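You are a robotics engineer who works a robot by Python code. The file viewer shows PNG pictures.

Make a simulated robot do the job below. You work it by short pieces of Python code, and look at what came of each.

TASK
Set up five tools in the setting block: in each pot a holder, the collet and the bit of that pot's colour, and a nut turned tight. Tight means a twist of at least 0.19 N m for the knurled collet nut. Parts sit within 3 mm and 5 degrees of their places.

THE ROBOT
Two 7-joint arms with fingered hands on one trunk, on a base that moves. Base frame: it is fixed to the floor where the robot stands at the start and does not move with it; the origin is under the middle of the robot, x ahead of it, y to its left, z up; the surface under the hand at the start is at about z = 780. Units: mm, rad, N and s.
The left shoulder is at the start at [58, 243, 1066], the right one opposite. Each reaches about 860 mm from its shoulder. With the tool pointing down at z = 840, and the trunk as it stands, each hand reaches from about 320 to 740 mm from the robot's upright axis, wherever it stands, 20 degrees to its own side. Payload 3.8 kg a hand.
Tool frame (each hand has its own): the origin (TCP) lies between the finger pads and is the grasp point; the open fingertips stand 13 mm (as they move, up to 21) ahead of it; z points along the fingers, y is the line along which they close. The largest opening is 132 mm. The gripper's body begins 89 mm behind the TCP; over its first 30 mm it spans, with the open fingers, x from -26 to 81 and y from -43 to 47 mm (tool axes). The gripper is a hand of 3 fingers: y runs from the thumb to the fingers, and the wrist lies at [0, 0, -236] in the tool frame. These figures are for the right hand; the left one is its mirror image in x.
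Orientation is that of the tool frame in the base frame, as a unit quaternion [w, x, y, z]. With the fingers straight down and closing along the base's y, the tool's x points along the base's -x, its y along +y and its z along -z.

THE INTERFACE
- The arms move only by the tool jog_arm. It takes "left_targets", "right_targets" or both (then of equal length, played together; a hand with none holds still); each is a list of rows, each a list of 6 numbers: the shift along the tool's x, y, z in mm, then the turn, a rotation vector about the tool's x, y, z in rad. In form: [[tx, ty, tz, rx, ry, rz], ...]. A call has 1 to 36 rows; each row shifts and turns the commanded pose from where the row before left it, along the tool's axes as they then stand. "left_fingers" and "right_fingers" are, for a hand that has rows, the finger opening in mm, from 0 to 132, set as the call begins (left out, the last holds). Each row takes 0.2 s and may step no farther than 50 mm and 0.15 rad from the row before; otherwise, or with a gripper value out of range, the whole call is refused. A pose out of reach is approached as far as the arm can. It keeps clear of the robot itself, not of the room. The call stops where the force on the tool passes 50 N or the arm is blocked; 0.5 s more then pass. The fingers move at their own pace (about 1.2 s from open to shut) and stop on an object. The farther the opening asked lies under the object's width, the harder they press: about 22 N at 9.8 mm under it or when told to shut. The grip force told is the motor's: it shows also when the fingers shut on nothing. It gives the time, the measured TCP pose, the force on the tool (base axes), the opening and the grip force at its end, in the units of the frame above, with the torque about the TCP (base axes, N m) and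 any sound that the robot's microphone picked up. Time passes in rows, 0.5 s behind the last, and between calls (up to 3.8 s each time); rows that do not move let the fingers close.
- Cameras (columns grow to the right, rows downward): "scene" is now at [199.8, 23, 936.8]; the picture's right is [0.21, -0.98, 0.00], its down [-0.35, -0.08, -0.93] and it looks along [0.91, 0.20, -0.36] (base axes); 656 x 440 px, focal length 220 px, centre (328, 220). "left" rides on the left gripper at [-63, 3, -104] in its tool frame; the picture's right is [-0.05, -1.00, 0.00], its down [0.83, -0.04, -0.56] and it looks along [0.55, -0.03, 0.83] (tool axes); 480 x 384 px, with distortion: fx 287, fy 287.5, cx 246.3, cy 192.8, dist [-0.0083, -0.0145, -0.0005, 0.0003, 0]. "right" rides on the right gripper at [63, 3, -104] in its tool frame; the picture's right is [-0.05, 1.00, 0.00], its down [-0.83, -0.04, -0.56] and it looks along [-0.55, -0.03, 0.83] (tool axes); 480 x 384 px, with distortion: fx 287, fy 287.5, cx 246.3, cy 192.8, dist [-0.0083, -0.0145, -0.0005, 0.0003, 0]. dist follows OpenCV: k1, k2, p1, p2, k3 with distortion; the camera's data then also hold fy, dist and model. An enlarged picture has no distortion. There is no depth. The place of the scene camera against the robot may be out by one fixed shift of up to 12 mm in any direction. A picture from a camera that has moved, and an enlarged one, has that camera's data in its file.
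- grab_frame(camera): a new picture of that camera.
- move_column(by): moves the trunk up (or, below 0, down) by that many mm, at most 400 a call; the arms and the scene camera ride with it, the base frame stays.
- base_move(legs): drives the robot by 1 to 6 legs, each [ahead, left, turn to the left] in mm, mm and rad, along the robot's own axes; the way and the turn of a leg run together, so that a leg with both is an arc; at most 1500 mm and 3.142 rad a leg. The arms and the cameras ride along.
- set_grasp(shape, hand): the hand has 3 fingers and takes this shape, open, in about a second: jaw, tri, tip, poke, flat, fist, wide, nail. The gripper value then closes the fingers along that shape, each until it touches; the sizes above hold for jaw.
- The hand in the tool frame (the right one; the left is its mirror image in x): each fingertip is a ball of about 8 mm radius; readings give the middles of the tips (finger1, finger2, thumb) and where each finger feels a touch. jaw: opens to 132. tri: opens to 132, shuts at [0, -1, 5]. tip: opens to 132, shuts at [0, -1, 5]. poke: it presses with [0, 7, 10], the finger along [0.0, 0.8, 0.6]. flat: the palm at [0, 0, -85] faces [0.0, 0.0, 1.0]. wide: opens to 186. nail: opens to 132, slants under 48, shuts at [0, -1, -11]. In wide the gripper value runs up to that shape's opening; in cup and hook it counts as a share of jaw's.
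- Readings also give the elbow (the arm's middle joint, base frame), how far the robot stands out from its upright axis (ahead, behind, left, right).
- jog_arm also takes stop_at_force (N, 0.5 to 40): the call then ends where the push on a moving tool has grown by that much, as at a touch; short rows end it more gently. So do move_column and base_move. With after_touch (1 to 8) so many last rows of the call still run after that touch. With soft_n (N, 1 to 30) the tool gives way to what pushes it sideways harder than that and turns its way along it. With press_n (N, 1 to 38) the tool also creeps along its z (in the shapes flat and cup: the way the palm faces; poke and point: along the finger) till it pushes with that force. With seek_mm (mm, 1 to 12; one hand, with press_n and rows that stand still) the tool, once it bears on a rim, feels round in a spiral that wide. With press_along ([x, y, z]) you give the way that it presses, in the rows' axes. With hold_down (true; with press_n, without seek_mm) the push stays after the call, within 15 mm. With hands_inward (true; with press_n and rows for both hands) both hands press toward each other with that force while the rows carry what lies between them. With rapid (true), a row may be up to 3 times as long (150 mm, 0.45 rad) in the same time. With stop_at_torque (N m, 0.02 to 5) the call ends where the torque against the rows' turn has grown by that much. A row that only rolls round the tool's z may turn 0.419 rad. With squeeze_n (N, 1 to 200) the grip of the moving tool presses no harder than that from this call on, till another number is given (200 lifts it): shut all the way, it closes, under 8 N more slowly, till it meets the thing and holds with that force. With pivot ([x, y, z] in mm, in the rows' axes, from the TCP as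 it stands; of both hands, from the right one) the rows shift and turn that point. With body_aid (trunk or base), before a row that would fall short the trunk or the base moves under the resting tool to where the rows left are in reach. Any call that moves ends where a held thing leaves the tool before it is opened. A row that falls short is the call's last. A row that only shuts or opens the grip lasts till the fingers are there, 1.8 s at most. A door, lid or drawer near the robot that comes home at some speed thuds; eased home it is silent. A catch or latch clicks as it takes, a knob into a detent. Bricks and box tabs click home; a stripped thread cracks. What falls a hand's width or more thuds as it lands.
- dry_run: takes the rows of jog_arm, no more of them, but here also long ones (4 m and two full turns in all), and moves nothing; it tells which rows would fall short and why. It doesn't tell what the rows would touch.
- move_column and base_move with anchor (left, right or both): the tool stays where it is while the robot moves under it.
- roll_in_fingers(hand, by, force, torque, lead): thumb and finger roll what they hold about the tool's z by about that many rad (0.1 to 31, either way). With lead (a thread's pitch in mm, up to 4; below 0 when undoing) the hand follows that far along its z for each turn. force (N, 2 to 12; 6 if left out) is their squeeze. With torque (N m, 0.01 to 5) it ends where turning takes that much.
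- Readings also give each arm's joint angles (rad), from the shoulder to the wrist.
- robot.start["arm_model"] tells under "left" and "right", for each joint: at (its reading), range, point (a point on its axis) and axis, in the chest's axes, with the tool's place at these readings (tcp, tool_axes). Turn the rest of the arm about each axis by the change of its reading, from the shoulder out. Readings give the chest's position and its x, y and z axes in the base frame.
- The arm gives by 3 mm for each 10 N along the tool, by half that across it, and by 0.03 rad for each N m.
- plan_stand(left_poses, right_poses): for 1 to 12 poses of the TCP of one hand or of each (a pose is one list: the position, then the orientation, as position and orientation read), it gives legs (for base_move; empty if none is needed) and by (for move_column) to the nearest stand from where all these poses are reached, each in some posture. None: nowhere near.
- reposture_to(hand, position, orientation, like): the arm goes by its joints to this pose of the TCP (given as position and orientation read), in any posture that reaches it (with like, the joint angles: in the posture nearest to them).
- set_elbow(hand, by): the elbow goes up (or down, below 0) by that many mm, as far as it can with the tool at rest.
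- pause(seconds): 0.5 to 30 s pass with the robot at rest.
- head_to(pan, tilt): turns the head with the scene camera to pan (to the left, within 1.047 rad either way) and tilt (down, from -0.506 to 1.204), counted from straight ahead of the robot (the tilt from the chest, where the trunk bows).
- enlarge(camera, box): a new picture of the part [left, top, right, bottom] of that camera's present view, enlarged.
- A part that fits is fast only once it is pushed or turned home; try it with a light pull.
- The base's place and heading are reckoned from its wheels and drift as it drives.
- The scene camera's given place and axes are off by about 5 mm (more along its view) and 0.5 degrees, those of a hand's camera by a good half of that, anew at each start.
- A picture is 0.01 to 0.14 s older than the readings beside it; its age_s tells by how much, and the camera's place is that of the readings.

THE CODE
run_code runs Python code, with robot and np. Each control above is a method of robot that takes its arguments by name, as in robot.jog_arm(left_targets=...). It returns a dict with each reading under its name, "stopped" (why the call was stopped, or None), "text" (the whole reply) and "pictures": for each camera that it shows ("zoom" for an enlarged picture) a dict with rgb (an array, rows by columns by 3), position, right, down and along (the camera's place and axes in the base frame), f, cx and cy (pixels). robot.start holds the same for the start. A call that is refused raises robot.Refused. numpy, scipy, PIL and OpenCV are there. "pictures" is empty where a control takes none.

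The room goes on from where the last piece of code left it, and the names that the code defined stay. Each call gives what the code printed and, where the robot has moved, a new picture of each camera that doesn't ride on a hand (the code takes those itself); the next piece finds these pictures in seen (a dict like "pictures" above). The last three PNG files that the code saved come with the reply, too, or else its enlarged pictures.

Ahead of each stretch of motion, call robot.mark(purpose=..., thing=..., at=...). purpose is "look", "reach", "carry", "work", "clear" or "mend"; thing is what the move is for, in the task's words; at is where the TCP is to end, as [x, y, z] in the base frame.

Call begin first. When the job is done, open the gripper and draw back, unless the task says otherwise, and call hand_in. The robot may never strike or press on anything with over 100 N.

Request:
begin()

```text
The code runs in /workdir/runs/start0.
time_s: 0.0
left_position: [298.8, 368.0, 1024.6]
left_orientation: [-0.001, 0.0, 1.0, 0.0]
left_contact_force: [0.6, 0.2, -0.9]
left_moment: [0.01, 0.01, -0.01]
left_grip_width: 131.8
left_finger_force: 0.0
left_shape: jaw
left_fingertips: [[-12.6, 73.6, 5.0], [11.3, 74.7, 5.5], [-0.4, -75.3, 3.7]]
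left_joint angles: [-0.026, 1.744, 1.136, 2.199, -1.035, 1.965, -0.705]
left_elbow: [106.3, 557.1, 1134.7]
right_position: [303.0, 25.8, 1150.6]
right_orientation: [0.0, 0.0, 1.0, 0.0]
right_contact_force: [0.0, -0.1, -0.2]
right_moment: [-0.01, 0.0, -0.02]
right_grip_width: 132.0
right_finger_force: 0.0
right_shape: jaw
right_fingertips: [[12.1, 73.8, 4.5], [-11.3, 75.2, 4.2], [0.5, -75.2, 4.0]]
right_joint angles: [2.452, 0.607, -0.829, 1.728, -0.977, 2.011, -2.791]
right_elbow: [372.2, -229.2, 1245.8]
trunk travel left (down, up): [-375.0, 107.0]
robot x, y, heading: [0.1, 1.8, 0.001]
stands out: [444.0, 280.0, 626.0, 305.0]
chest position: [40.7, 0.4, 1074.3]
chest axes: [[0.8929, 0.0, -0.4503], [0.0, 1.0, 0.0], [0.4503, 0.0, 0.8929]]
head pan, tilt: [0.215, 0.367]
at 0 s; pictures: scene
```

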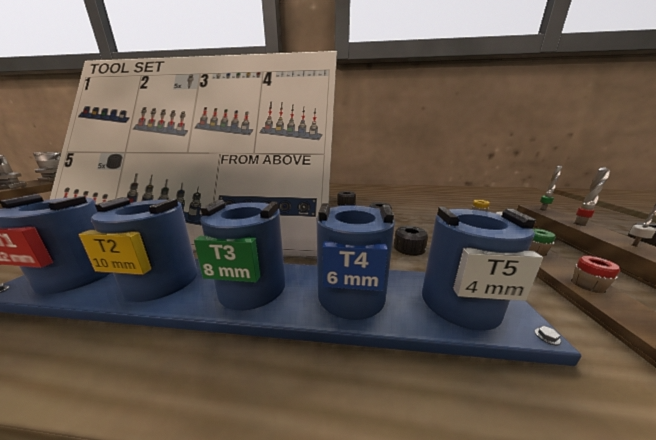

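```python
import numpy as np, json
from PIL import Image
print(robot.start.keys())
for k,v in robot.start.items():
    if k not in('pictures','text'): print(k,v)
print({k:{kk:vv for kk,vv in v.items() if kk!='rgb'} for k,v in robot.start['pictures'].items()})
for c in ['left','right']:
    r=robot.grab_frame(camera=c)
    p=r['pictures'][c]
    print(c,{kk:vv for kk,vv in p.items() if kk!='rgb'})
    Image.fromarray(p['rgb']).resize((960,768),Image.LANCZOS).save(f'{c}.png')
r=robot.enlarge(camera='scene',box=[40,40,350,250])
Image.fromarray(r['pictures']['zoom']['rgb']).save('z.png')
print(r['text'])
```

```text
dict_keys(['stopped', 'text', 'time_s', 'left_position', 'left_orientation', 'left_contact_force', 'left_moment', 'left_grip_width', 'left_finger_force', 'left_shape', 'left_fingertips', 'left_joint angles', 'left_elbow', 'right_position', 'right_orientation', 'right_contact_force', 'right_moment', 'right_grip_width', 'right_finger_force', 'right_shape', 'right_fingertips', 'right_joint angles', 'right_elbow', 'trunk travel left (down, up)', 'robot x, y, heading', 'stands out', 'chest position', 'chest axes', 'head pan, tilt', 'pictures', 'arm_model'])
stopped None
time_s 0.0
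left_position [298.8, 368.0, 1024.6]
left_orientation [-0.001, 0.0, 1.0, 0.0]
left_contact_force [0.6, 0.2, -0.9]
left_moment [0.01, 0.01, -0.01]
left_grip_width 131.8
left_finger_force 0.0
left_shape jaw
left_fingertips [[-12.6, 73.6, 5.0], [11.3, 74.7, 5.5], [-0.4, -75.3, 3.7]]
left_joint angles [-0.026, 1.744, 1.136, 2.199, -1.035, 1.965, -0.705]
left_elbow [106.3, 557.1, 1134.7]
right_position [303.0, 25.8, 1150.6]
right_orientation [0.0, 0.0, 1.0, 0.0]
right_contact_force [0.0, -0.1, -0.2]
right_moment [-0.01, 0.0, -0.02]
right_grip_width 132.0
right_finger_force 0.0
right_shape jaw
right_fingertips [[12.1, 73.8, 4.5], [-11.3, 75.2, 4.2], [0.5, -75.2, 4.0]]
right_joint angles [2.452, 0.607, -0.829, 1.728, -0.977, 2.011, -2.791]
right_elbow [372.2, -229.2, 1245.8]
trunk travel left (down, up) [-375.0, 107.0]
robot x, y, heading [0.1, 1.8, 0.001]
stands out [444.0, 280.0, 626.0, 305.0]
chest position [40.7, 0.4, 1074.3]
chest axes [[0.8929, 0.0, -0.4503], [0.0, 1.0, 0.0], [0.4503, 0.0, 0.8929]]
head pan, tilt [0.215, 0.367]
arm_model {'left': {'at': [-0.02653, 1.74428, 1.13586, 2.19964, -1.03515, 1.96437, -0.70564], 'range': [[-1.15192, 2.96706], [-0.40143, 2.56563], [-2.56563, 2.56563], [0.03491, 2.51327], [-2.86234, 2.86234], [-2.00713, 2.00713], [-3.00197, 3.00197]], 'point': [[20.0, 173.9, 0.0], [19.5, 242.9, 0.0], [19.1, 338.2, 16.7], [31.5, 555.9, 81.8], [73.7, 509.9, 159.5], [146.9, 367.5, 283.4], [171.7, 367.6, 234.3]], 'axis': [[0.0, -0.9553, -0.2955], [0.9996, 0.0079, -0.0254], [0.0034, -0.985, -0.1726], [0.8955, 0.0798, -0.4379], [-0.3619, 0.7032, -0.612], [0.6798, 0.6483, 0.3429], [-0.4503, -0.0001, 0.8929]], 'slides': [False, False, False, False, False, False, False], 'tcp': [253.3, 367.6, 72.3], 'tool_axes': [[-0.8929, 0.0004, -0.4503], [0.0003, 1.0, 0.0003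], [0.4503, 0.0001, -0.8929]]}, 'right': {'at': [2.45236, 0.60755, -0.82868, 1.72735, -0.97651, 2.00992, -2.79026], 'range': [[-1.15192, 2.96706], [-0.40143, 2.56563], [-2.56563, 2.56563], [0.03491, 2.51327], [-2.86234, 2.86234], [-2.00713, 2.00713], [-3.00197, 3.00197]], 'point': [[20.0, -173.9, 0.0], [33.0, -232.2, 34.5], [91.6, -239.2, 111.1], [217.2, -230.3, 300.8], [188.4, -147.5, 348.4], [93.4, 24.5, 396.9], [118.2, 24.5, 347.8]], 'axis': [[0.0, -0.9553, 0.2955], [0.7717, -0.1879, -0.6076], [0.6062, -0.0718, 0.7921], [-0.6989, -0.5235, 0.4874], [-0.4695, 0.8499, 0.2395], [-0.8384, -0.344, -0.4228], [0.4503, 0.0001, -0.8929]], 'slides': [False, False, False, False, False, False, False], 'tcp': [199.8, 24.5, 185.8], 'tool_axes': [[-0.8929, 0.0002, -0.4503], [0.0001, 1.0, 0.0002], [0.4503, 0.0001, -0.8929]]}}
{'scene': {'position': array([199.8,  23. , 936.8]), 'right': array([ 0.2134, -0.977 ,  0.    ]), 'down': array([-0.3494, -0.0763, -0.9339]), 'along': array([ 0.9124,  0.1993, -0.3576]), 'f': 219.8, 'cx': 328.0, 'cy': 220.0, 'age_s': 0.111}, 'right': {'position': array([ 239.8,   29.5, 1254.3]), 'right': array([ 5.180e-02,  9.986e-01, -4.000e-04]), 'down': array([ 0.8305, -0.0429,  0.5554]), 'along': array([ 0.5545, -0.0292, -0.8316]), 'f': 287.0, 'cx': 246.3, 'cy': 192.8, 'fy': 287.5, 'dist': array([-0.0083, -0.0145, -0.0005,  0.0003,  0.    ]), 'model': 'radial', 'age_s': 0.113}, 'left': {'position': array([ 363.1,  371.1, 1128.7]), 'right': array([ 5.200e-02, -9.987e-01, -6.000e-04]), 'down': array([-0.831 , -0.0435,  0.5546]), 'along': array([-0.5539, -0.0283, -0.8321]), 'f': 287.0, 'cx': 246.3, 'cy': 192.8, 'fy': 287.5, 'dist': array([-0.0083, -0.0145, -0.0005,  0.0003,  0.    ]), 'model': 'radial', 'age_s': 0.101}}
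left {'position': array([ 363.1,  371.1, 1128.7]), 'right': array([ 5.200e-02, -9.987e-01, -6.000e-04]), 'down': array([-0.831 , -0.0435,  0.5546]), 'along': array([-0.5539, -0.0283, -0.8321]), 'f': 287.0, 'cx': 246.3, 'cy': 192.8, 'fy': 287.5, 'dist': array([-0.0083, -0.0145, -0.0005,  0.0003,  0.    ]), 'model': 'radial', 'age_s': 0.101}
right {'position': array([ 239.8,   29.5, 1254.3]), 'right': array([ 5.180e-02,  9.986e-01, -4.000e-04]), 'down': array([ 0.8305, -0.0429,  0.5554]), 'along': array([ 0.5545, -0.0292, -0.8316]), 'f': 287.0, 'cx': 246.3, 'cy': 192.8, 'fy': 287.5, 'dist': array([-0.0083, -0.0145, -0.0005,  0.0003,  0.    ]), 'model': 'radial', 'age_s': 0.113}
2.10 times; it has an f, cx and cy of its own
at 0 s; pictures: left.png, right.png, z.png
```

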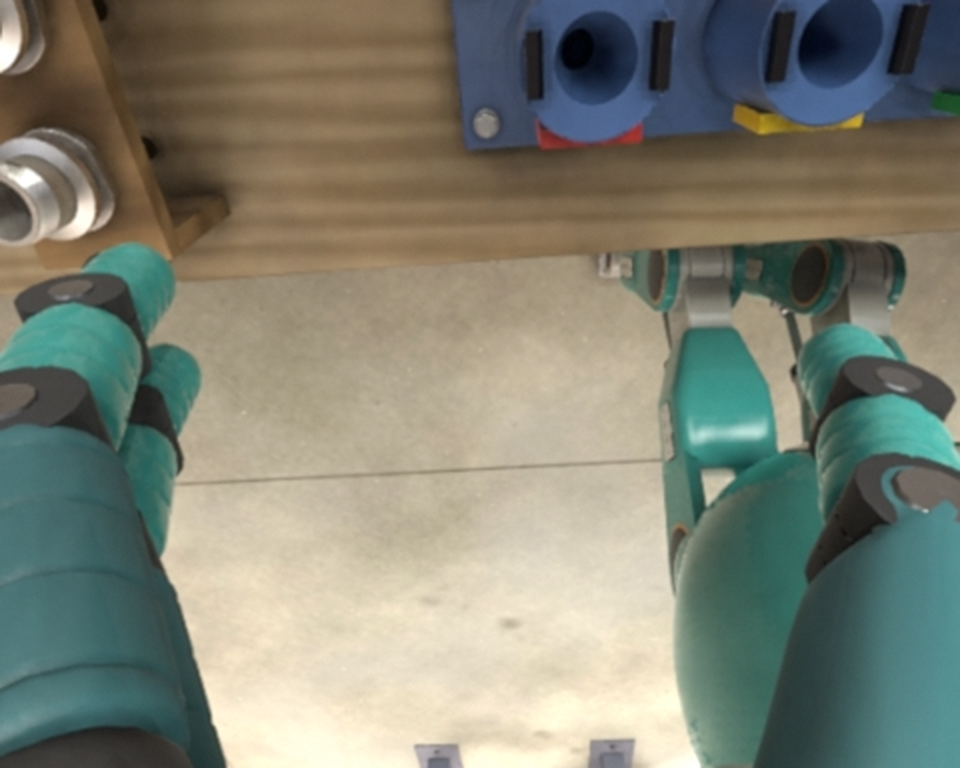

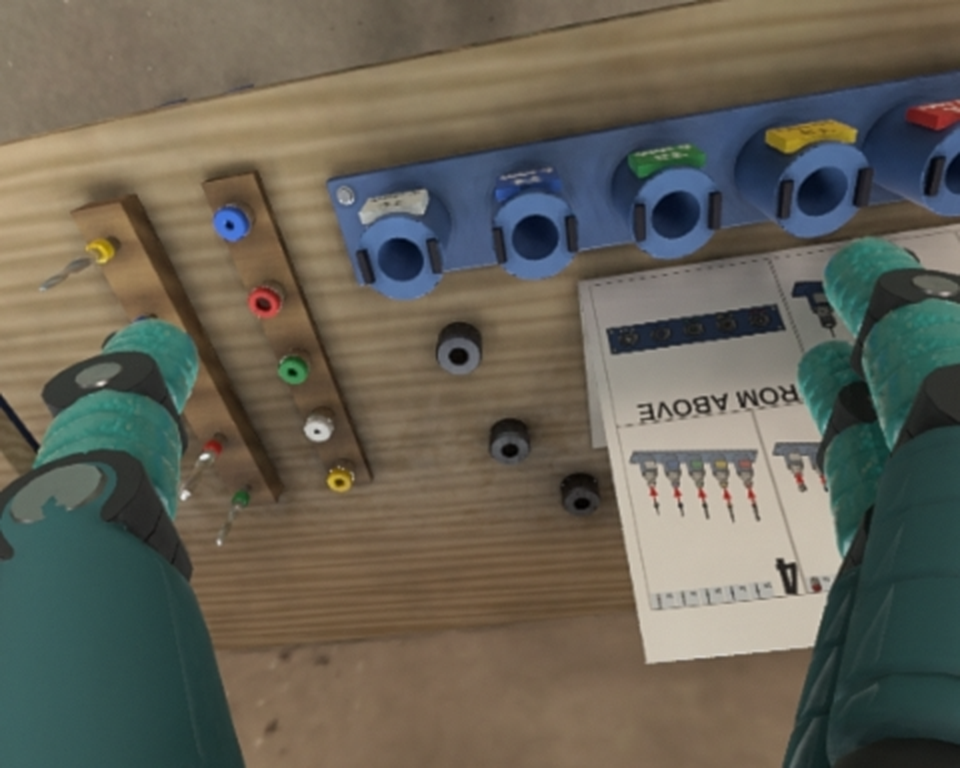

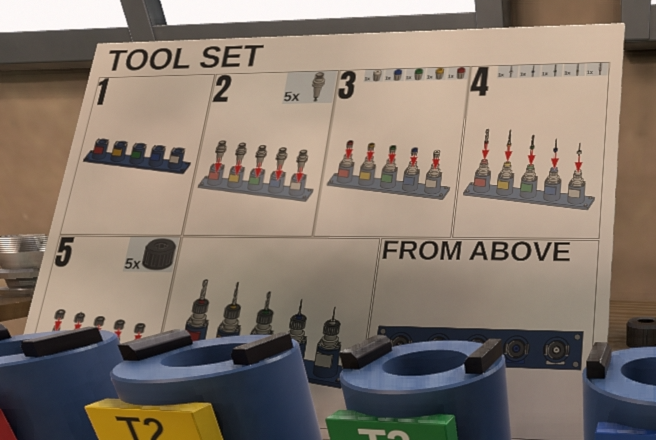

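```python
def zoom(cam,box,name=None):
    r=robot.enlarge(camera=cam,box=list(box))
    p=r['pictures']['zoom']
    if name: Image.fromarray(p['rgb']).save(name)
    return p
p=zoom('scene',[130,65,240,145],'a.png')
p=zoom('scene',[225,62,335,150],'b.png')
p=zoom('scene',[55,145,215,225],'c.png')
print({k:v for k,v in p.items() if k!='rgb'},p['rgb'].shape)
```

```text
{'position': array([199.8,  23. , 936.8]), 'right': array([ 0.2134, -0.977 ,  0.    ]), 'down': array([-0.3494, -0.0763, -0.9339]), 'along': array([ 0.9124,  0.1993, -0.3576]), 'f': 901.3, 'cx': 1119.3, 'cy': 363.5, 'age_s': 0.111} (440, 656, 3)
at 0 s; pictures: a.png, b.png, c.png
```

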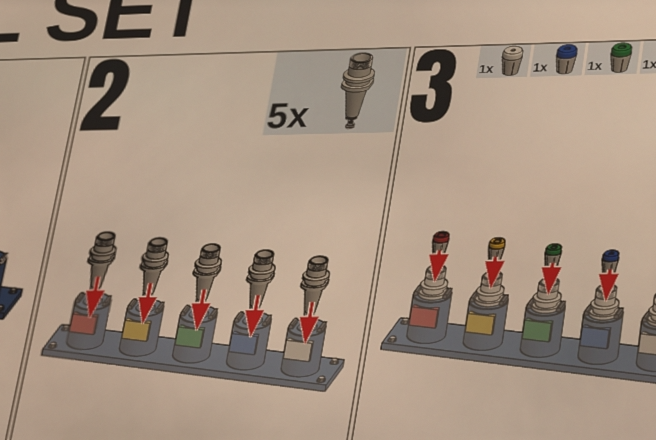

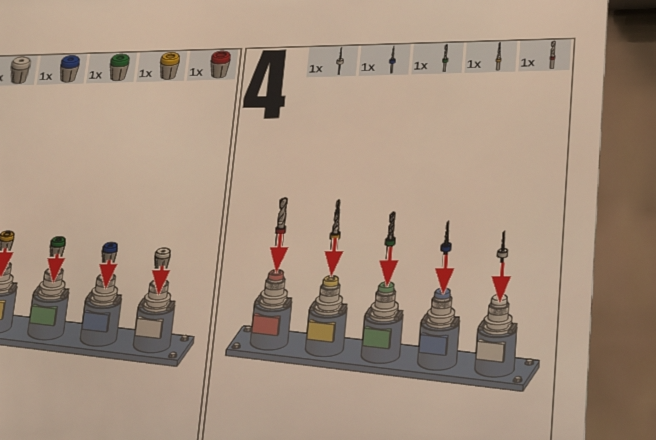

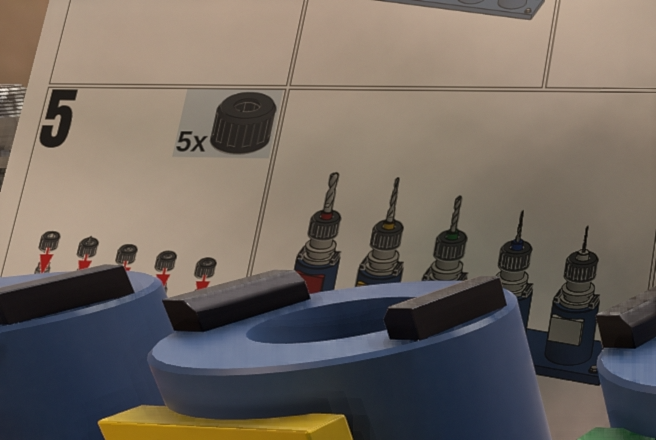

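```python
p=zoom('left',[0,0,160,128],'a.png')
p=zoom('left',[220,0,480,130],'b.png')
p=zoom('right',[0,70,260,290],'c.png')
```

```text
at 0 s; pictures: a.png, b.png, c.png
```

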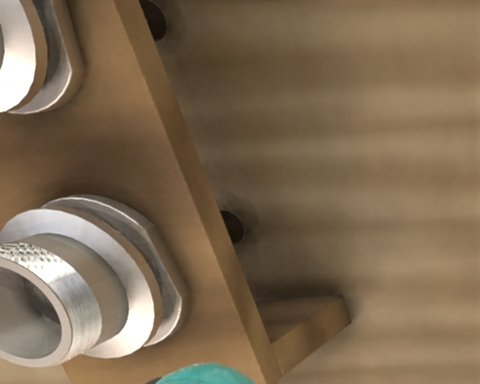

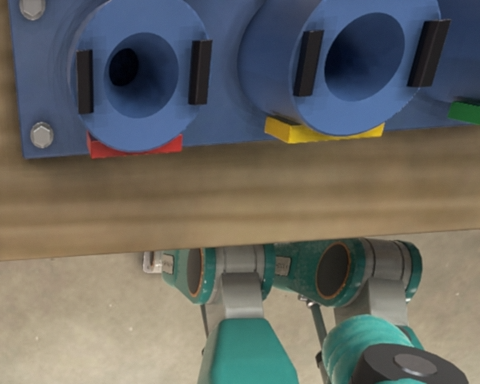

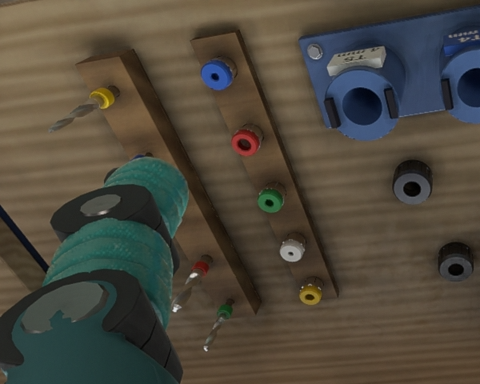

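```python
p=zoom('scene',[0,130,110,210],'a.png')
p=zoom('scene',[470,150,656,300],'b.png')
p=zoom('scene',[300,170,460,280],'c.png')
```

```text
at 0 s; pictures: a.png, b.png, c.png
```

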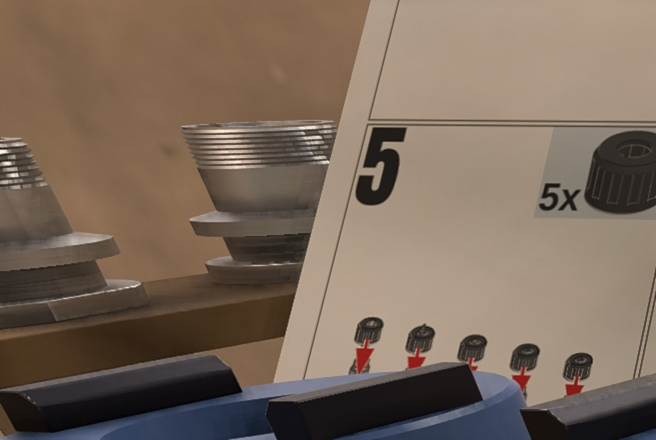

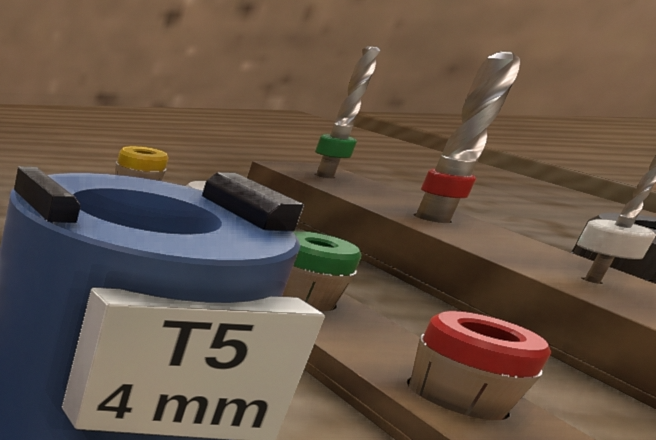

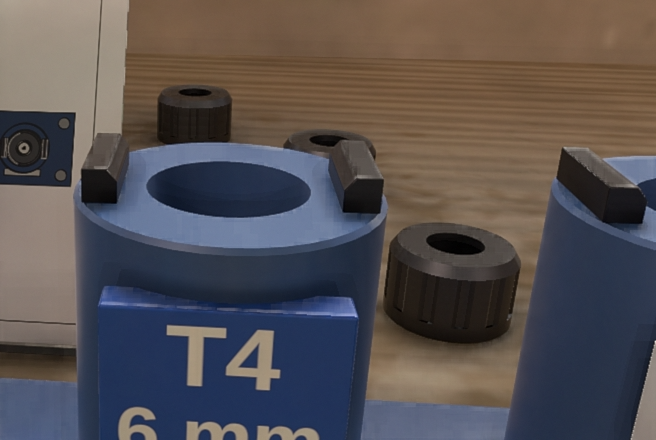

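```python
import cv2
from scipy.spatial.transform import Rotation as Rot
from scipy.optimize import least_squares
np.set_printoptions(precision=2,suppress=True,linewidth=160)
def ray(p,u,v):
    if 'dist' in p and p['dist'] is not None:
        K=np.array([[p['f'],0,p['cx']],[0,p.get('fy',p['f']),p['cy']],[0,0,1]])
        x,y=cv2.undistortPoints(np.array([[[u,v]]],float),K,np.array(p['dist'],float))[0,0]
    else:
        x=(u-p['cx'])/p['f']; y=(v-p['cy'])/p.get('fy',p['f'])
    d=x*np.array(p['right'])+y*np.array(p['down'])+np.array(p['along'])
    return np.array(p['position'],float),d/np.linalg.norm(d)
def onz(p,u,v,z):
    o,d=ray(p,u,v); return o+d*(z-o[2])/d[2]
def proj(p,X):
    X=np.atleast_2d(np.array(X,float))-np.array(p['position'])
    z=X@np.array(p['along']); x=X@np.array(p['right'])/z; y=X@np.array(p['down'])/z
    if 'dist' in p and p['dist'] is not None:
        k1,k2,p1,p2,k3=p['dist']; r2=x*x+y*y; k=1+k1*r2+k2*r2*r2+k3*r2**3
        x,y=x*k+2*p1*x*y+p2*(r2+2*x*x), y*k+p1*(r2+2*y*y)+2*p2*x*y
    return np.stack([p['f']*x+p['cx'],p.get('fy',p['f'])*y+p['cy']],1)
def tri(obs):
    A=np.zeros((3,3));b=np.zeros(3);rs=[]
    for p,u,v in obs:
        o,d=ray(p,u,v);M=np.eye(3)-np.outer(d,d);A+=M;b+=M@o;rs.append((o,M))
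    X=np.linalg.solve(A,b)
    return X,[round(float(np.linalg.norm(M@(X-o))),2) for o,M in rs]
def grab(c):
    return robot.grab_frame(camera=c)['pictures'][c]
def save(p,name,s=2):
    im=Image.fromarray(p['rgb'] if isinstance(p,dict) else p)
    im.resize((int(im.width*s),int(im.height*s)),Image.LANCZOS).save(name)
S0=grab('scene');R0=grab('right');L0=grab('left')
for nm,s,r in [('T5',(478,219),(200.5,130)),('T4',(355,216.5),(268,118)),('T3',(240,213),(338,106.5)),('T2',(137,210),(411,95)),('nut1',(411,229.5),(229.3,178)),('nut3',(347.5,193),(291,252)),('redcol',(600,260),(132,151.5)),('yelcol',(481.5,201.5),(170,241)),('bolt',(547,331),(172.5,97.5))]:
    print(nm,tri([(S0,*s),(R0,*r)]))
print(tri([(S0,137,210),(L0,420,21)]), tri([(R0,411,95),(L0,420,21)]))
print(onz(L0,298,29,875))
```

```text
T5 (array([381.15, -48.54, 877.19]), [7.69, 7.69])
T4 (array([373.68,  44.88, 873.73]), [7.04, 7.04])
T3 (array([364.44, 143.08, 871.96]), [2.95, 2.95])
T2 (array([352.4 , 239.54, 872.  ]), [0.28, 0.28])
nut1 (array([497.48, -21.89, 816.25]), [7.64, 7.64])
nut3 (array([690.02,  93.  , 814.76]), [8.56, 8.56])
redcol (array([ 425.94, -172.74,  832.07]), [9.03, 9.03])
yelcol (array([ 628.83, -153.92,  827.97]), [9.64, 9.64])
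bolt (array([351.41, -96.35, 808.31]), [8.01, 8.01])
(array([356.1 , 238.59, 872.55]), [3.41, 3.41]) (array([355.41, 238.15, 873.48]), [3.69, 3.69])
[347.82 330.49 875.  ]
at 0 s; pictures: none, as the robot has not moved
```

```python
robot.mark(purpose='look',thing='holders',at=[298.8,368.0,1024.6])
r=robot.head_to(pan=0.95,tilt=0.30)
print(r['text'])
S1=grab('scene')
print({k:v for k,v in S1.items() if k!='rgb'})
```

```text
time_s: 1.4
left_position: [298.8, 368.0, 1024.6]
left_orientation: [-0.001, 0.0, 1.0, 0.0]
left_contact_force: [-0.6, 0.5, -0.3]
left_moment: [-0.02, -0.02, -0.01]
left_grip_width: 131.8
left_finger_force: 0.0
left_shape: jaw
left_fingertips: [[-12.6, 73.6, 5.0], [11.3, 74.7, 5.5], [-0.4, -75.3, 3.7]]
left_joint angles: [-0.026, 1.744, 1.136, 2.199, -1.035, 1.965, -0.705]
left_elbow: [106.3, 557.1, 1134.7]
right_position: [303.0, 25.8, 1150.6]
right_orientation: [0.0, 0.0, 1.0, 0.0]
right_contact_force: [-0.3, -0.7, 0.5]
right_moment: [0.0, -0.02, 0.01]
right_grip_width: 132.0
right_finger_force: 0.0
right_shape: jaw
right_fingertips: [[12.1, 73.8, 4.5], [-11.3, 75.2, 4.2], [0.5, -75.2, 4.0]]
right_joint angles: [2.452, 0.607, -0.829, 1.728, -0.977, 2.011, -2.791]
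right_elbow: [372.2, -229.2, 1245.8]
trunk travel left (down, up): [-375.0, 107.0]
robot x, y, heading: [0.1, 1.8, 0.001]
stands out: [444.0, 280.0, 626.0, 305.0]
chest position: [40.7, 0.4, 1074.3]
chest axes: [[0.8929, 0.0, -0.4503], [0.0, 1.0, 0.0], [0.4503, 0.0, 0.8929]]
head pan, tilt: [0.799, 0.302]
cut short: leg 1
{'position': array([170.2,  77.7, 943.8]), 'right': array([ 0.72, -0.7 ,  0.  ]), 'down': array([-0.21, -0.21, -0.95]), 'along': array([ 0.67,  0.69, -0.3 ]), 'f': 219.8, 'cx': 328.0, 'cy': 220.0, 'age_s': 0.107}
at 1 s; pictures: scene
```

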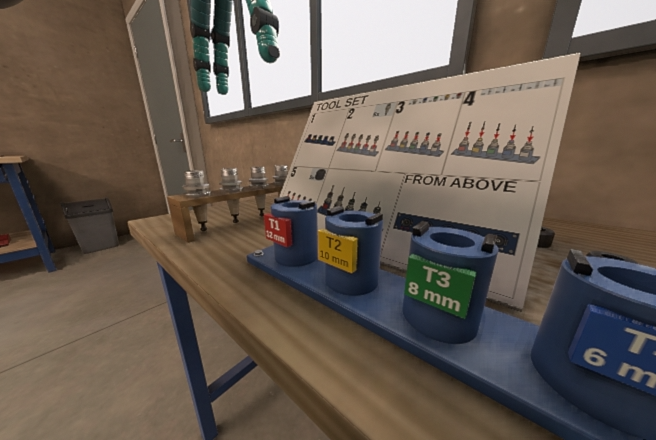

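```python
Z1a=zoom('scene',[160,150,300,245],'a.png')
Z1b=zoom('scene',[160,155,250,215],'b.png')
Z1c=zoom('scene',[385,190,565,290],'c.png')
```

```text
at 1 s; pictures: a.png, b.png, c.png
```

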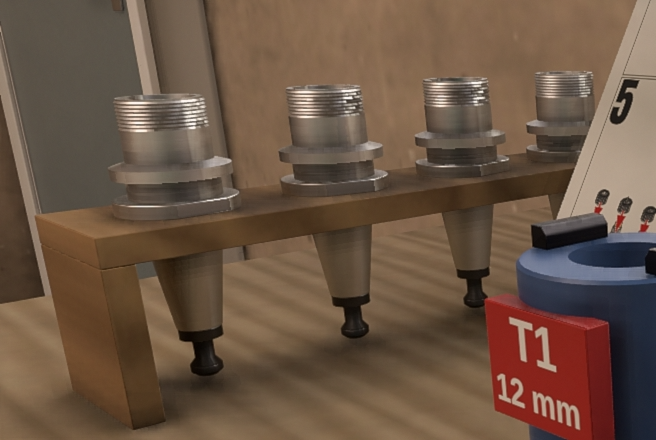

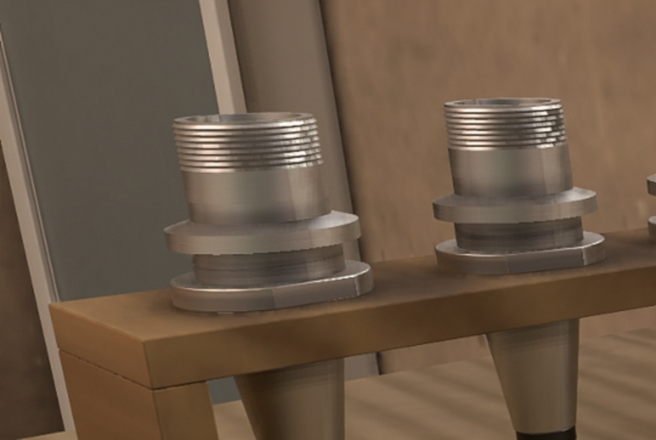

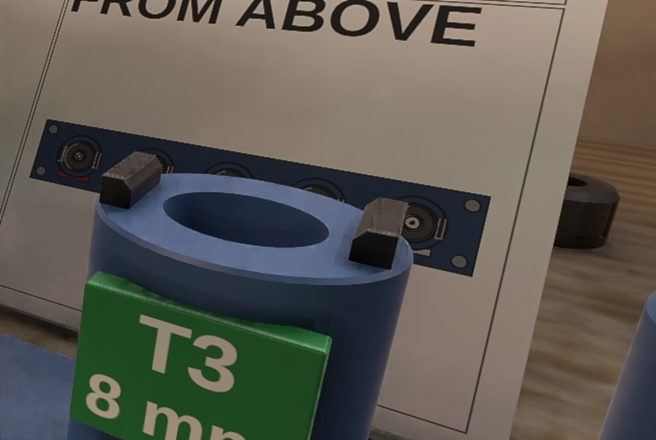

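```python
for nm,uv in [('far edge',(110,326)),('far edge2',(300,305)),('near edge',(10,71)),('near edge2',(340,2)),('sheet bottom R',(290,141)),('sheet bottom L',(470,113)),('foot end',(296,224)),('nut2',(254.5,224)),('dark',(2,200)),('dark2',(18,224))]:
    print(nm,onz(R0,*uv,790))
print('left near edge',onz(L0,100,140,790),onz(L0,470,117,790))
# sheet top right corner
print(tri([(S0,336,51),(R0,323,331)]),tri([(S0,336,51),(S1,580,53)]))
print('top left',tri([(S0,85,61),(S1,314,102)]))
print('bottom right',tri([(S1,525,308),(R0,290,141)]))
def z2(p,u,v): return (p,u,v)
print('holder1 top',tri([(Z1a,158,97),(L0,-1,103)]))
for u,v in [(158,97),(322,87),(455,79),(563,73)]:
    print(onz(Z1a,u,v,925), ray(Z1a,u,v)[1])
print(robot.plan_stand(right_poses=[[690,93,815,0,0,1,0]]))
```

```text
far edge [ 984.5  -398.34  790.  ]
far edge2 [911.78 136.25 790.  ]
near edge [ 306.02 -338.63  790.  ]
near edge2 [245.99 156.09 790.  ]
sheet bottom R [445.48  94.58 790.  ]
sheet bottom L [410.09 391.71 790.  ]
foot end [633.25 113.24 790.  ]
nut2 [628.74  26.3  790.  ]
dark [ 541.68 -478.25  790.  ]
dark2 [ 604.16 -476.05  790.  ]
left near edge [208.09 549.11 790.  ] [262.42  93.21 790.  ]
(array([ 584.85,  101.04, 1054.15]), [5.91, 5.91]) (array([ 551.62,   88.84, 1043.38]), [0.1, 0.1])
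top left (array([ 515.87,  476.95, 1045.5 ]), [0.54, 0.54])
bottom right (array([440.05,  82.82, 797.13]), [10.76, 10.76])
holder1 top (array([286.48, 562.37, 907.43]), [2.95, 2.95])
[231.4  338.74 925.  ] [ 0.23  0.97 -0.07]
[268.96 343.84 925.  ] [ 0.35  0.94 -0.07]
[306.99 348.61 925.  ] [ 0.45  0.89 -0.06]
[343.44 351.22 925.  ] [ 0.53  0.84 -0.06]
{'stopped': None, 'text': 'legs: [[150.0, 150.0, 0.0]]\nby: 0.0', 'legs': [[150.0, 150.0, 0.0]], 'by': 0.0, 'pictures': {}}
at 1 s; pictures: scene
```

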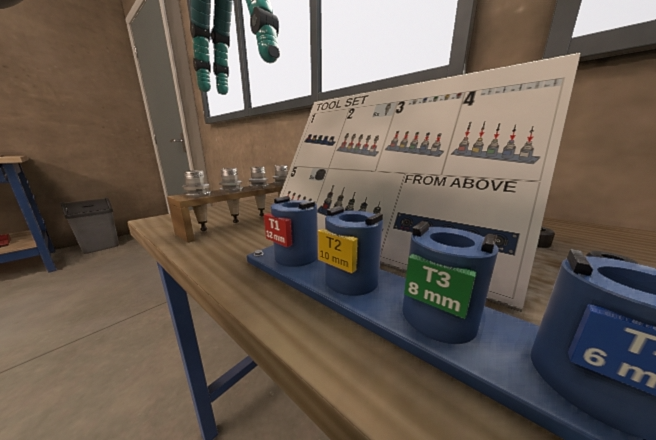

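```python
robot.mark(purpose='look',thing='collets, bits and nuts',at=[303.0,25.8,1150.6])
r=robot.head_to(pan=-0.5,tilt=0.30)
print(r['head pan, tilt'],r['stopped'],r['text'][-60:])
S2=grab('scene')
print({k:v for k,v in S2.items() if k!='rgb'})
```

```text
[-0.501, 0.302] None 0.0], [0.4503, 0.0, 0.8929]]
head pan, tilt: [-0.501, 0.302]
{'position': array([189.7, -51.9, 943.8]), 'right': array([-0.48, -0.88,  0.  ]), 'down': array([-0.26,  0.14, -0.95]), 'along': array([ 0.84, -0.46, -0.3 ]), 'f': 219.8, 'cx': 328.0, 'cy': 220.0, 'age_s': 0.118}
at 3 s; pictures: scene
```

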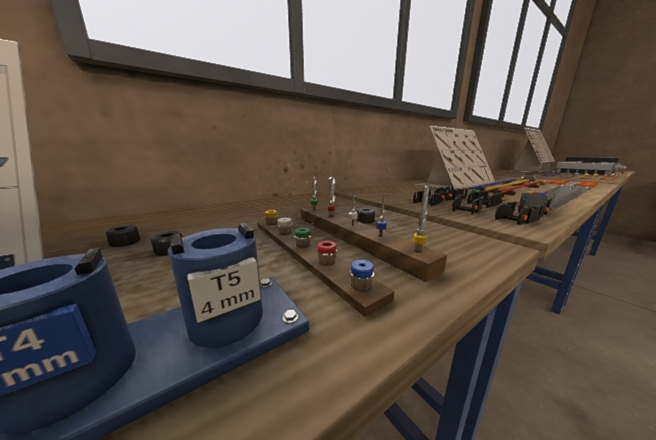

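```python
Z2a=zoom('scene',[295,165,455,275],'a.png')
Z2b=zoom('scene',[250,195,410,315],'b.png')
Z2c=zoom('scene',[40,190,280,300],'c.png')
```

```text
at 3 s; pictures: a.png, b.png, c.png
```

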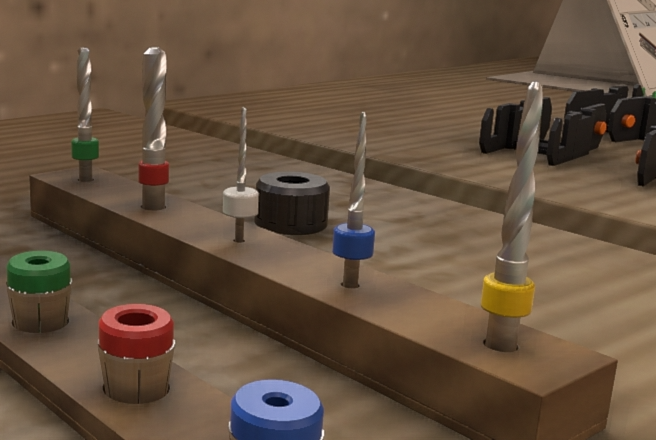

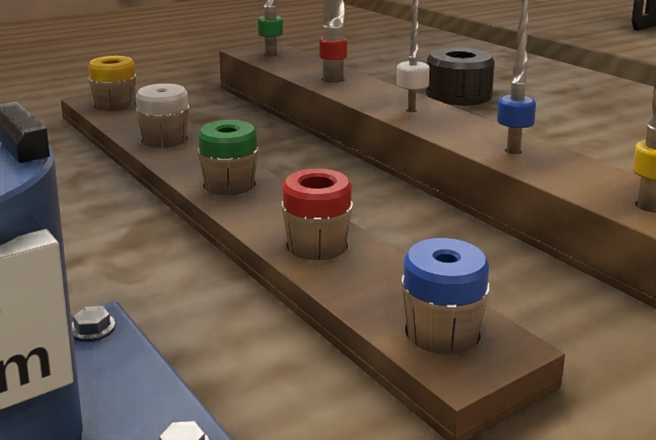

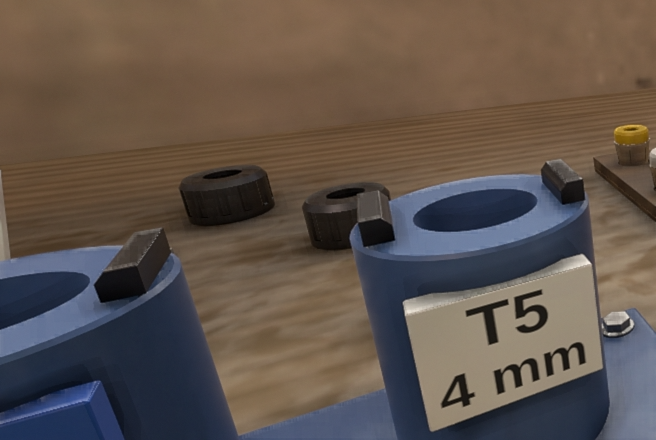

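```python
import time,pickle
def mosaic(cam,box=None,k=4):
    W,H=(656,440) if cam=='scene' else (480,384)
    if box is None: box=[0,0,W,H]
    tw,th=W/k,H/k
    nx=max(1,int(np.ceil((box[2]-box[0]-tw)/(tw*0.93)))+1); ny=max(1,int(np.ceil((box[3]-box[1]-th)/(th*0.93)))+1)
    xs=np.linspace(box[0],max(box[0],box[2]-tw),nx); ys=np.linspace(box[1],max(box[1],box[3]-th),ny)
    tiles=[]
    for y in ys:
        for x in xs:
            x=min(x,W-tw);y=min(y,H-th)
            tiles.append(robot.enlarge(camera=cam,box=[int(round(x)),int(round(y)),int(round(x)+tw),int(round(y)+th)])['pictures']['zoom'])
    f=float(np.median([t['f'] for t in tiles]))
    x0=min(-t['cx']*f/t['f'] for t in tiles);y0=min(-t['cy']*f/t['f'] for t in tiles)
    x1=max((t['rgb'].shape[1]-t['cx'])*f/t['f'] for t in tiles);y1=max((t['rgb'].shape[0]-t['cy'])*f/t['f'] for t in tiles)
    w,h=int(x1-x0),int(y1-y0)
    acc=np.zeros((h,w,3),np.float32);ws=np.zeros((h,w),np.float32)
    for t in tiles:
        s=f/t['f']
        M=np.array([[s,0,(0.5-t['cx'])*s-x0-0.5],[0,s,(0.5-t['cy'])*s-y0-0.5]])
        hh,ww=t['rgb'].shape[:2]
        wt=np.outer(np.minimum(np.arange(hh),np.arange(hh)[::-1]).clip(0,15)+0.01,np.minimum(np.arange(ww),np.arange(ww)[::-1]).clip(0,15)+0.01).astype(np.float32)
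        a=cv2.warpAffine(t['rgb'].astype(np.float32),M,(w,h),flags=cv2.INTER_CUBIC,borderMode=cv2.BORDER_REPLICATE)
        b=cv2.warpAffine(wt,M,(w,h),flags=cv2.INTER_LINEAR)
        acc+=a*b[...,None];ws+=b
    out={k_:tiles[0][k_] for k_ in('position','right','down','along')}
    out.update(rgb=(acc/np.maximum(ws,1e-6)[...,None]).clip(0,255).astype(np.uint8),f=f,cx=-x0-0.5,cy=-y0-0.5,cam=cam)
    return out
t=time.time()
MR0=mosaic('right',[0,0,480,384]);print(time.time()-t,MR0['rgb'].shape,MR0['f'],MR0['cx'],MR0['cy'])
ML0=mosaic('left',[0,0,480,190]);print(time.time()-t)
MS2=mosaic('scene',[0,160,500,380]);print(time.time()-t)
save(MR0,'a.png',1);save(ML0,'b.png',1);save(MS2,'c.png',1)
```

```text
25.88150715827942 (1553, 1939, 3) 1121.4 997.3461796809404 778.2151955307263
39.297319173812866
51.340678453445435
at 3 s; pictures: a.png, b.png, c.png
```

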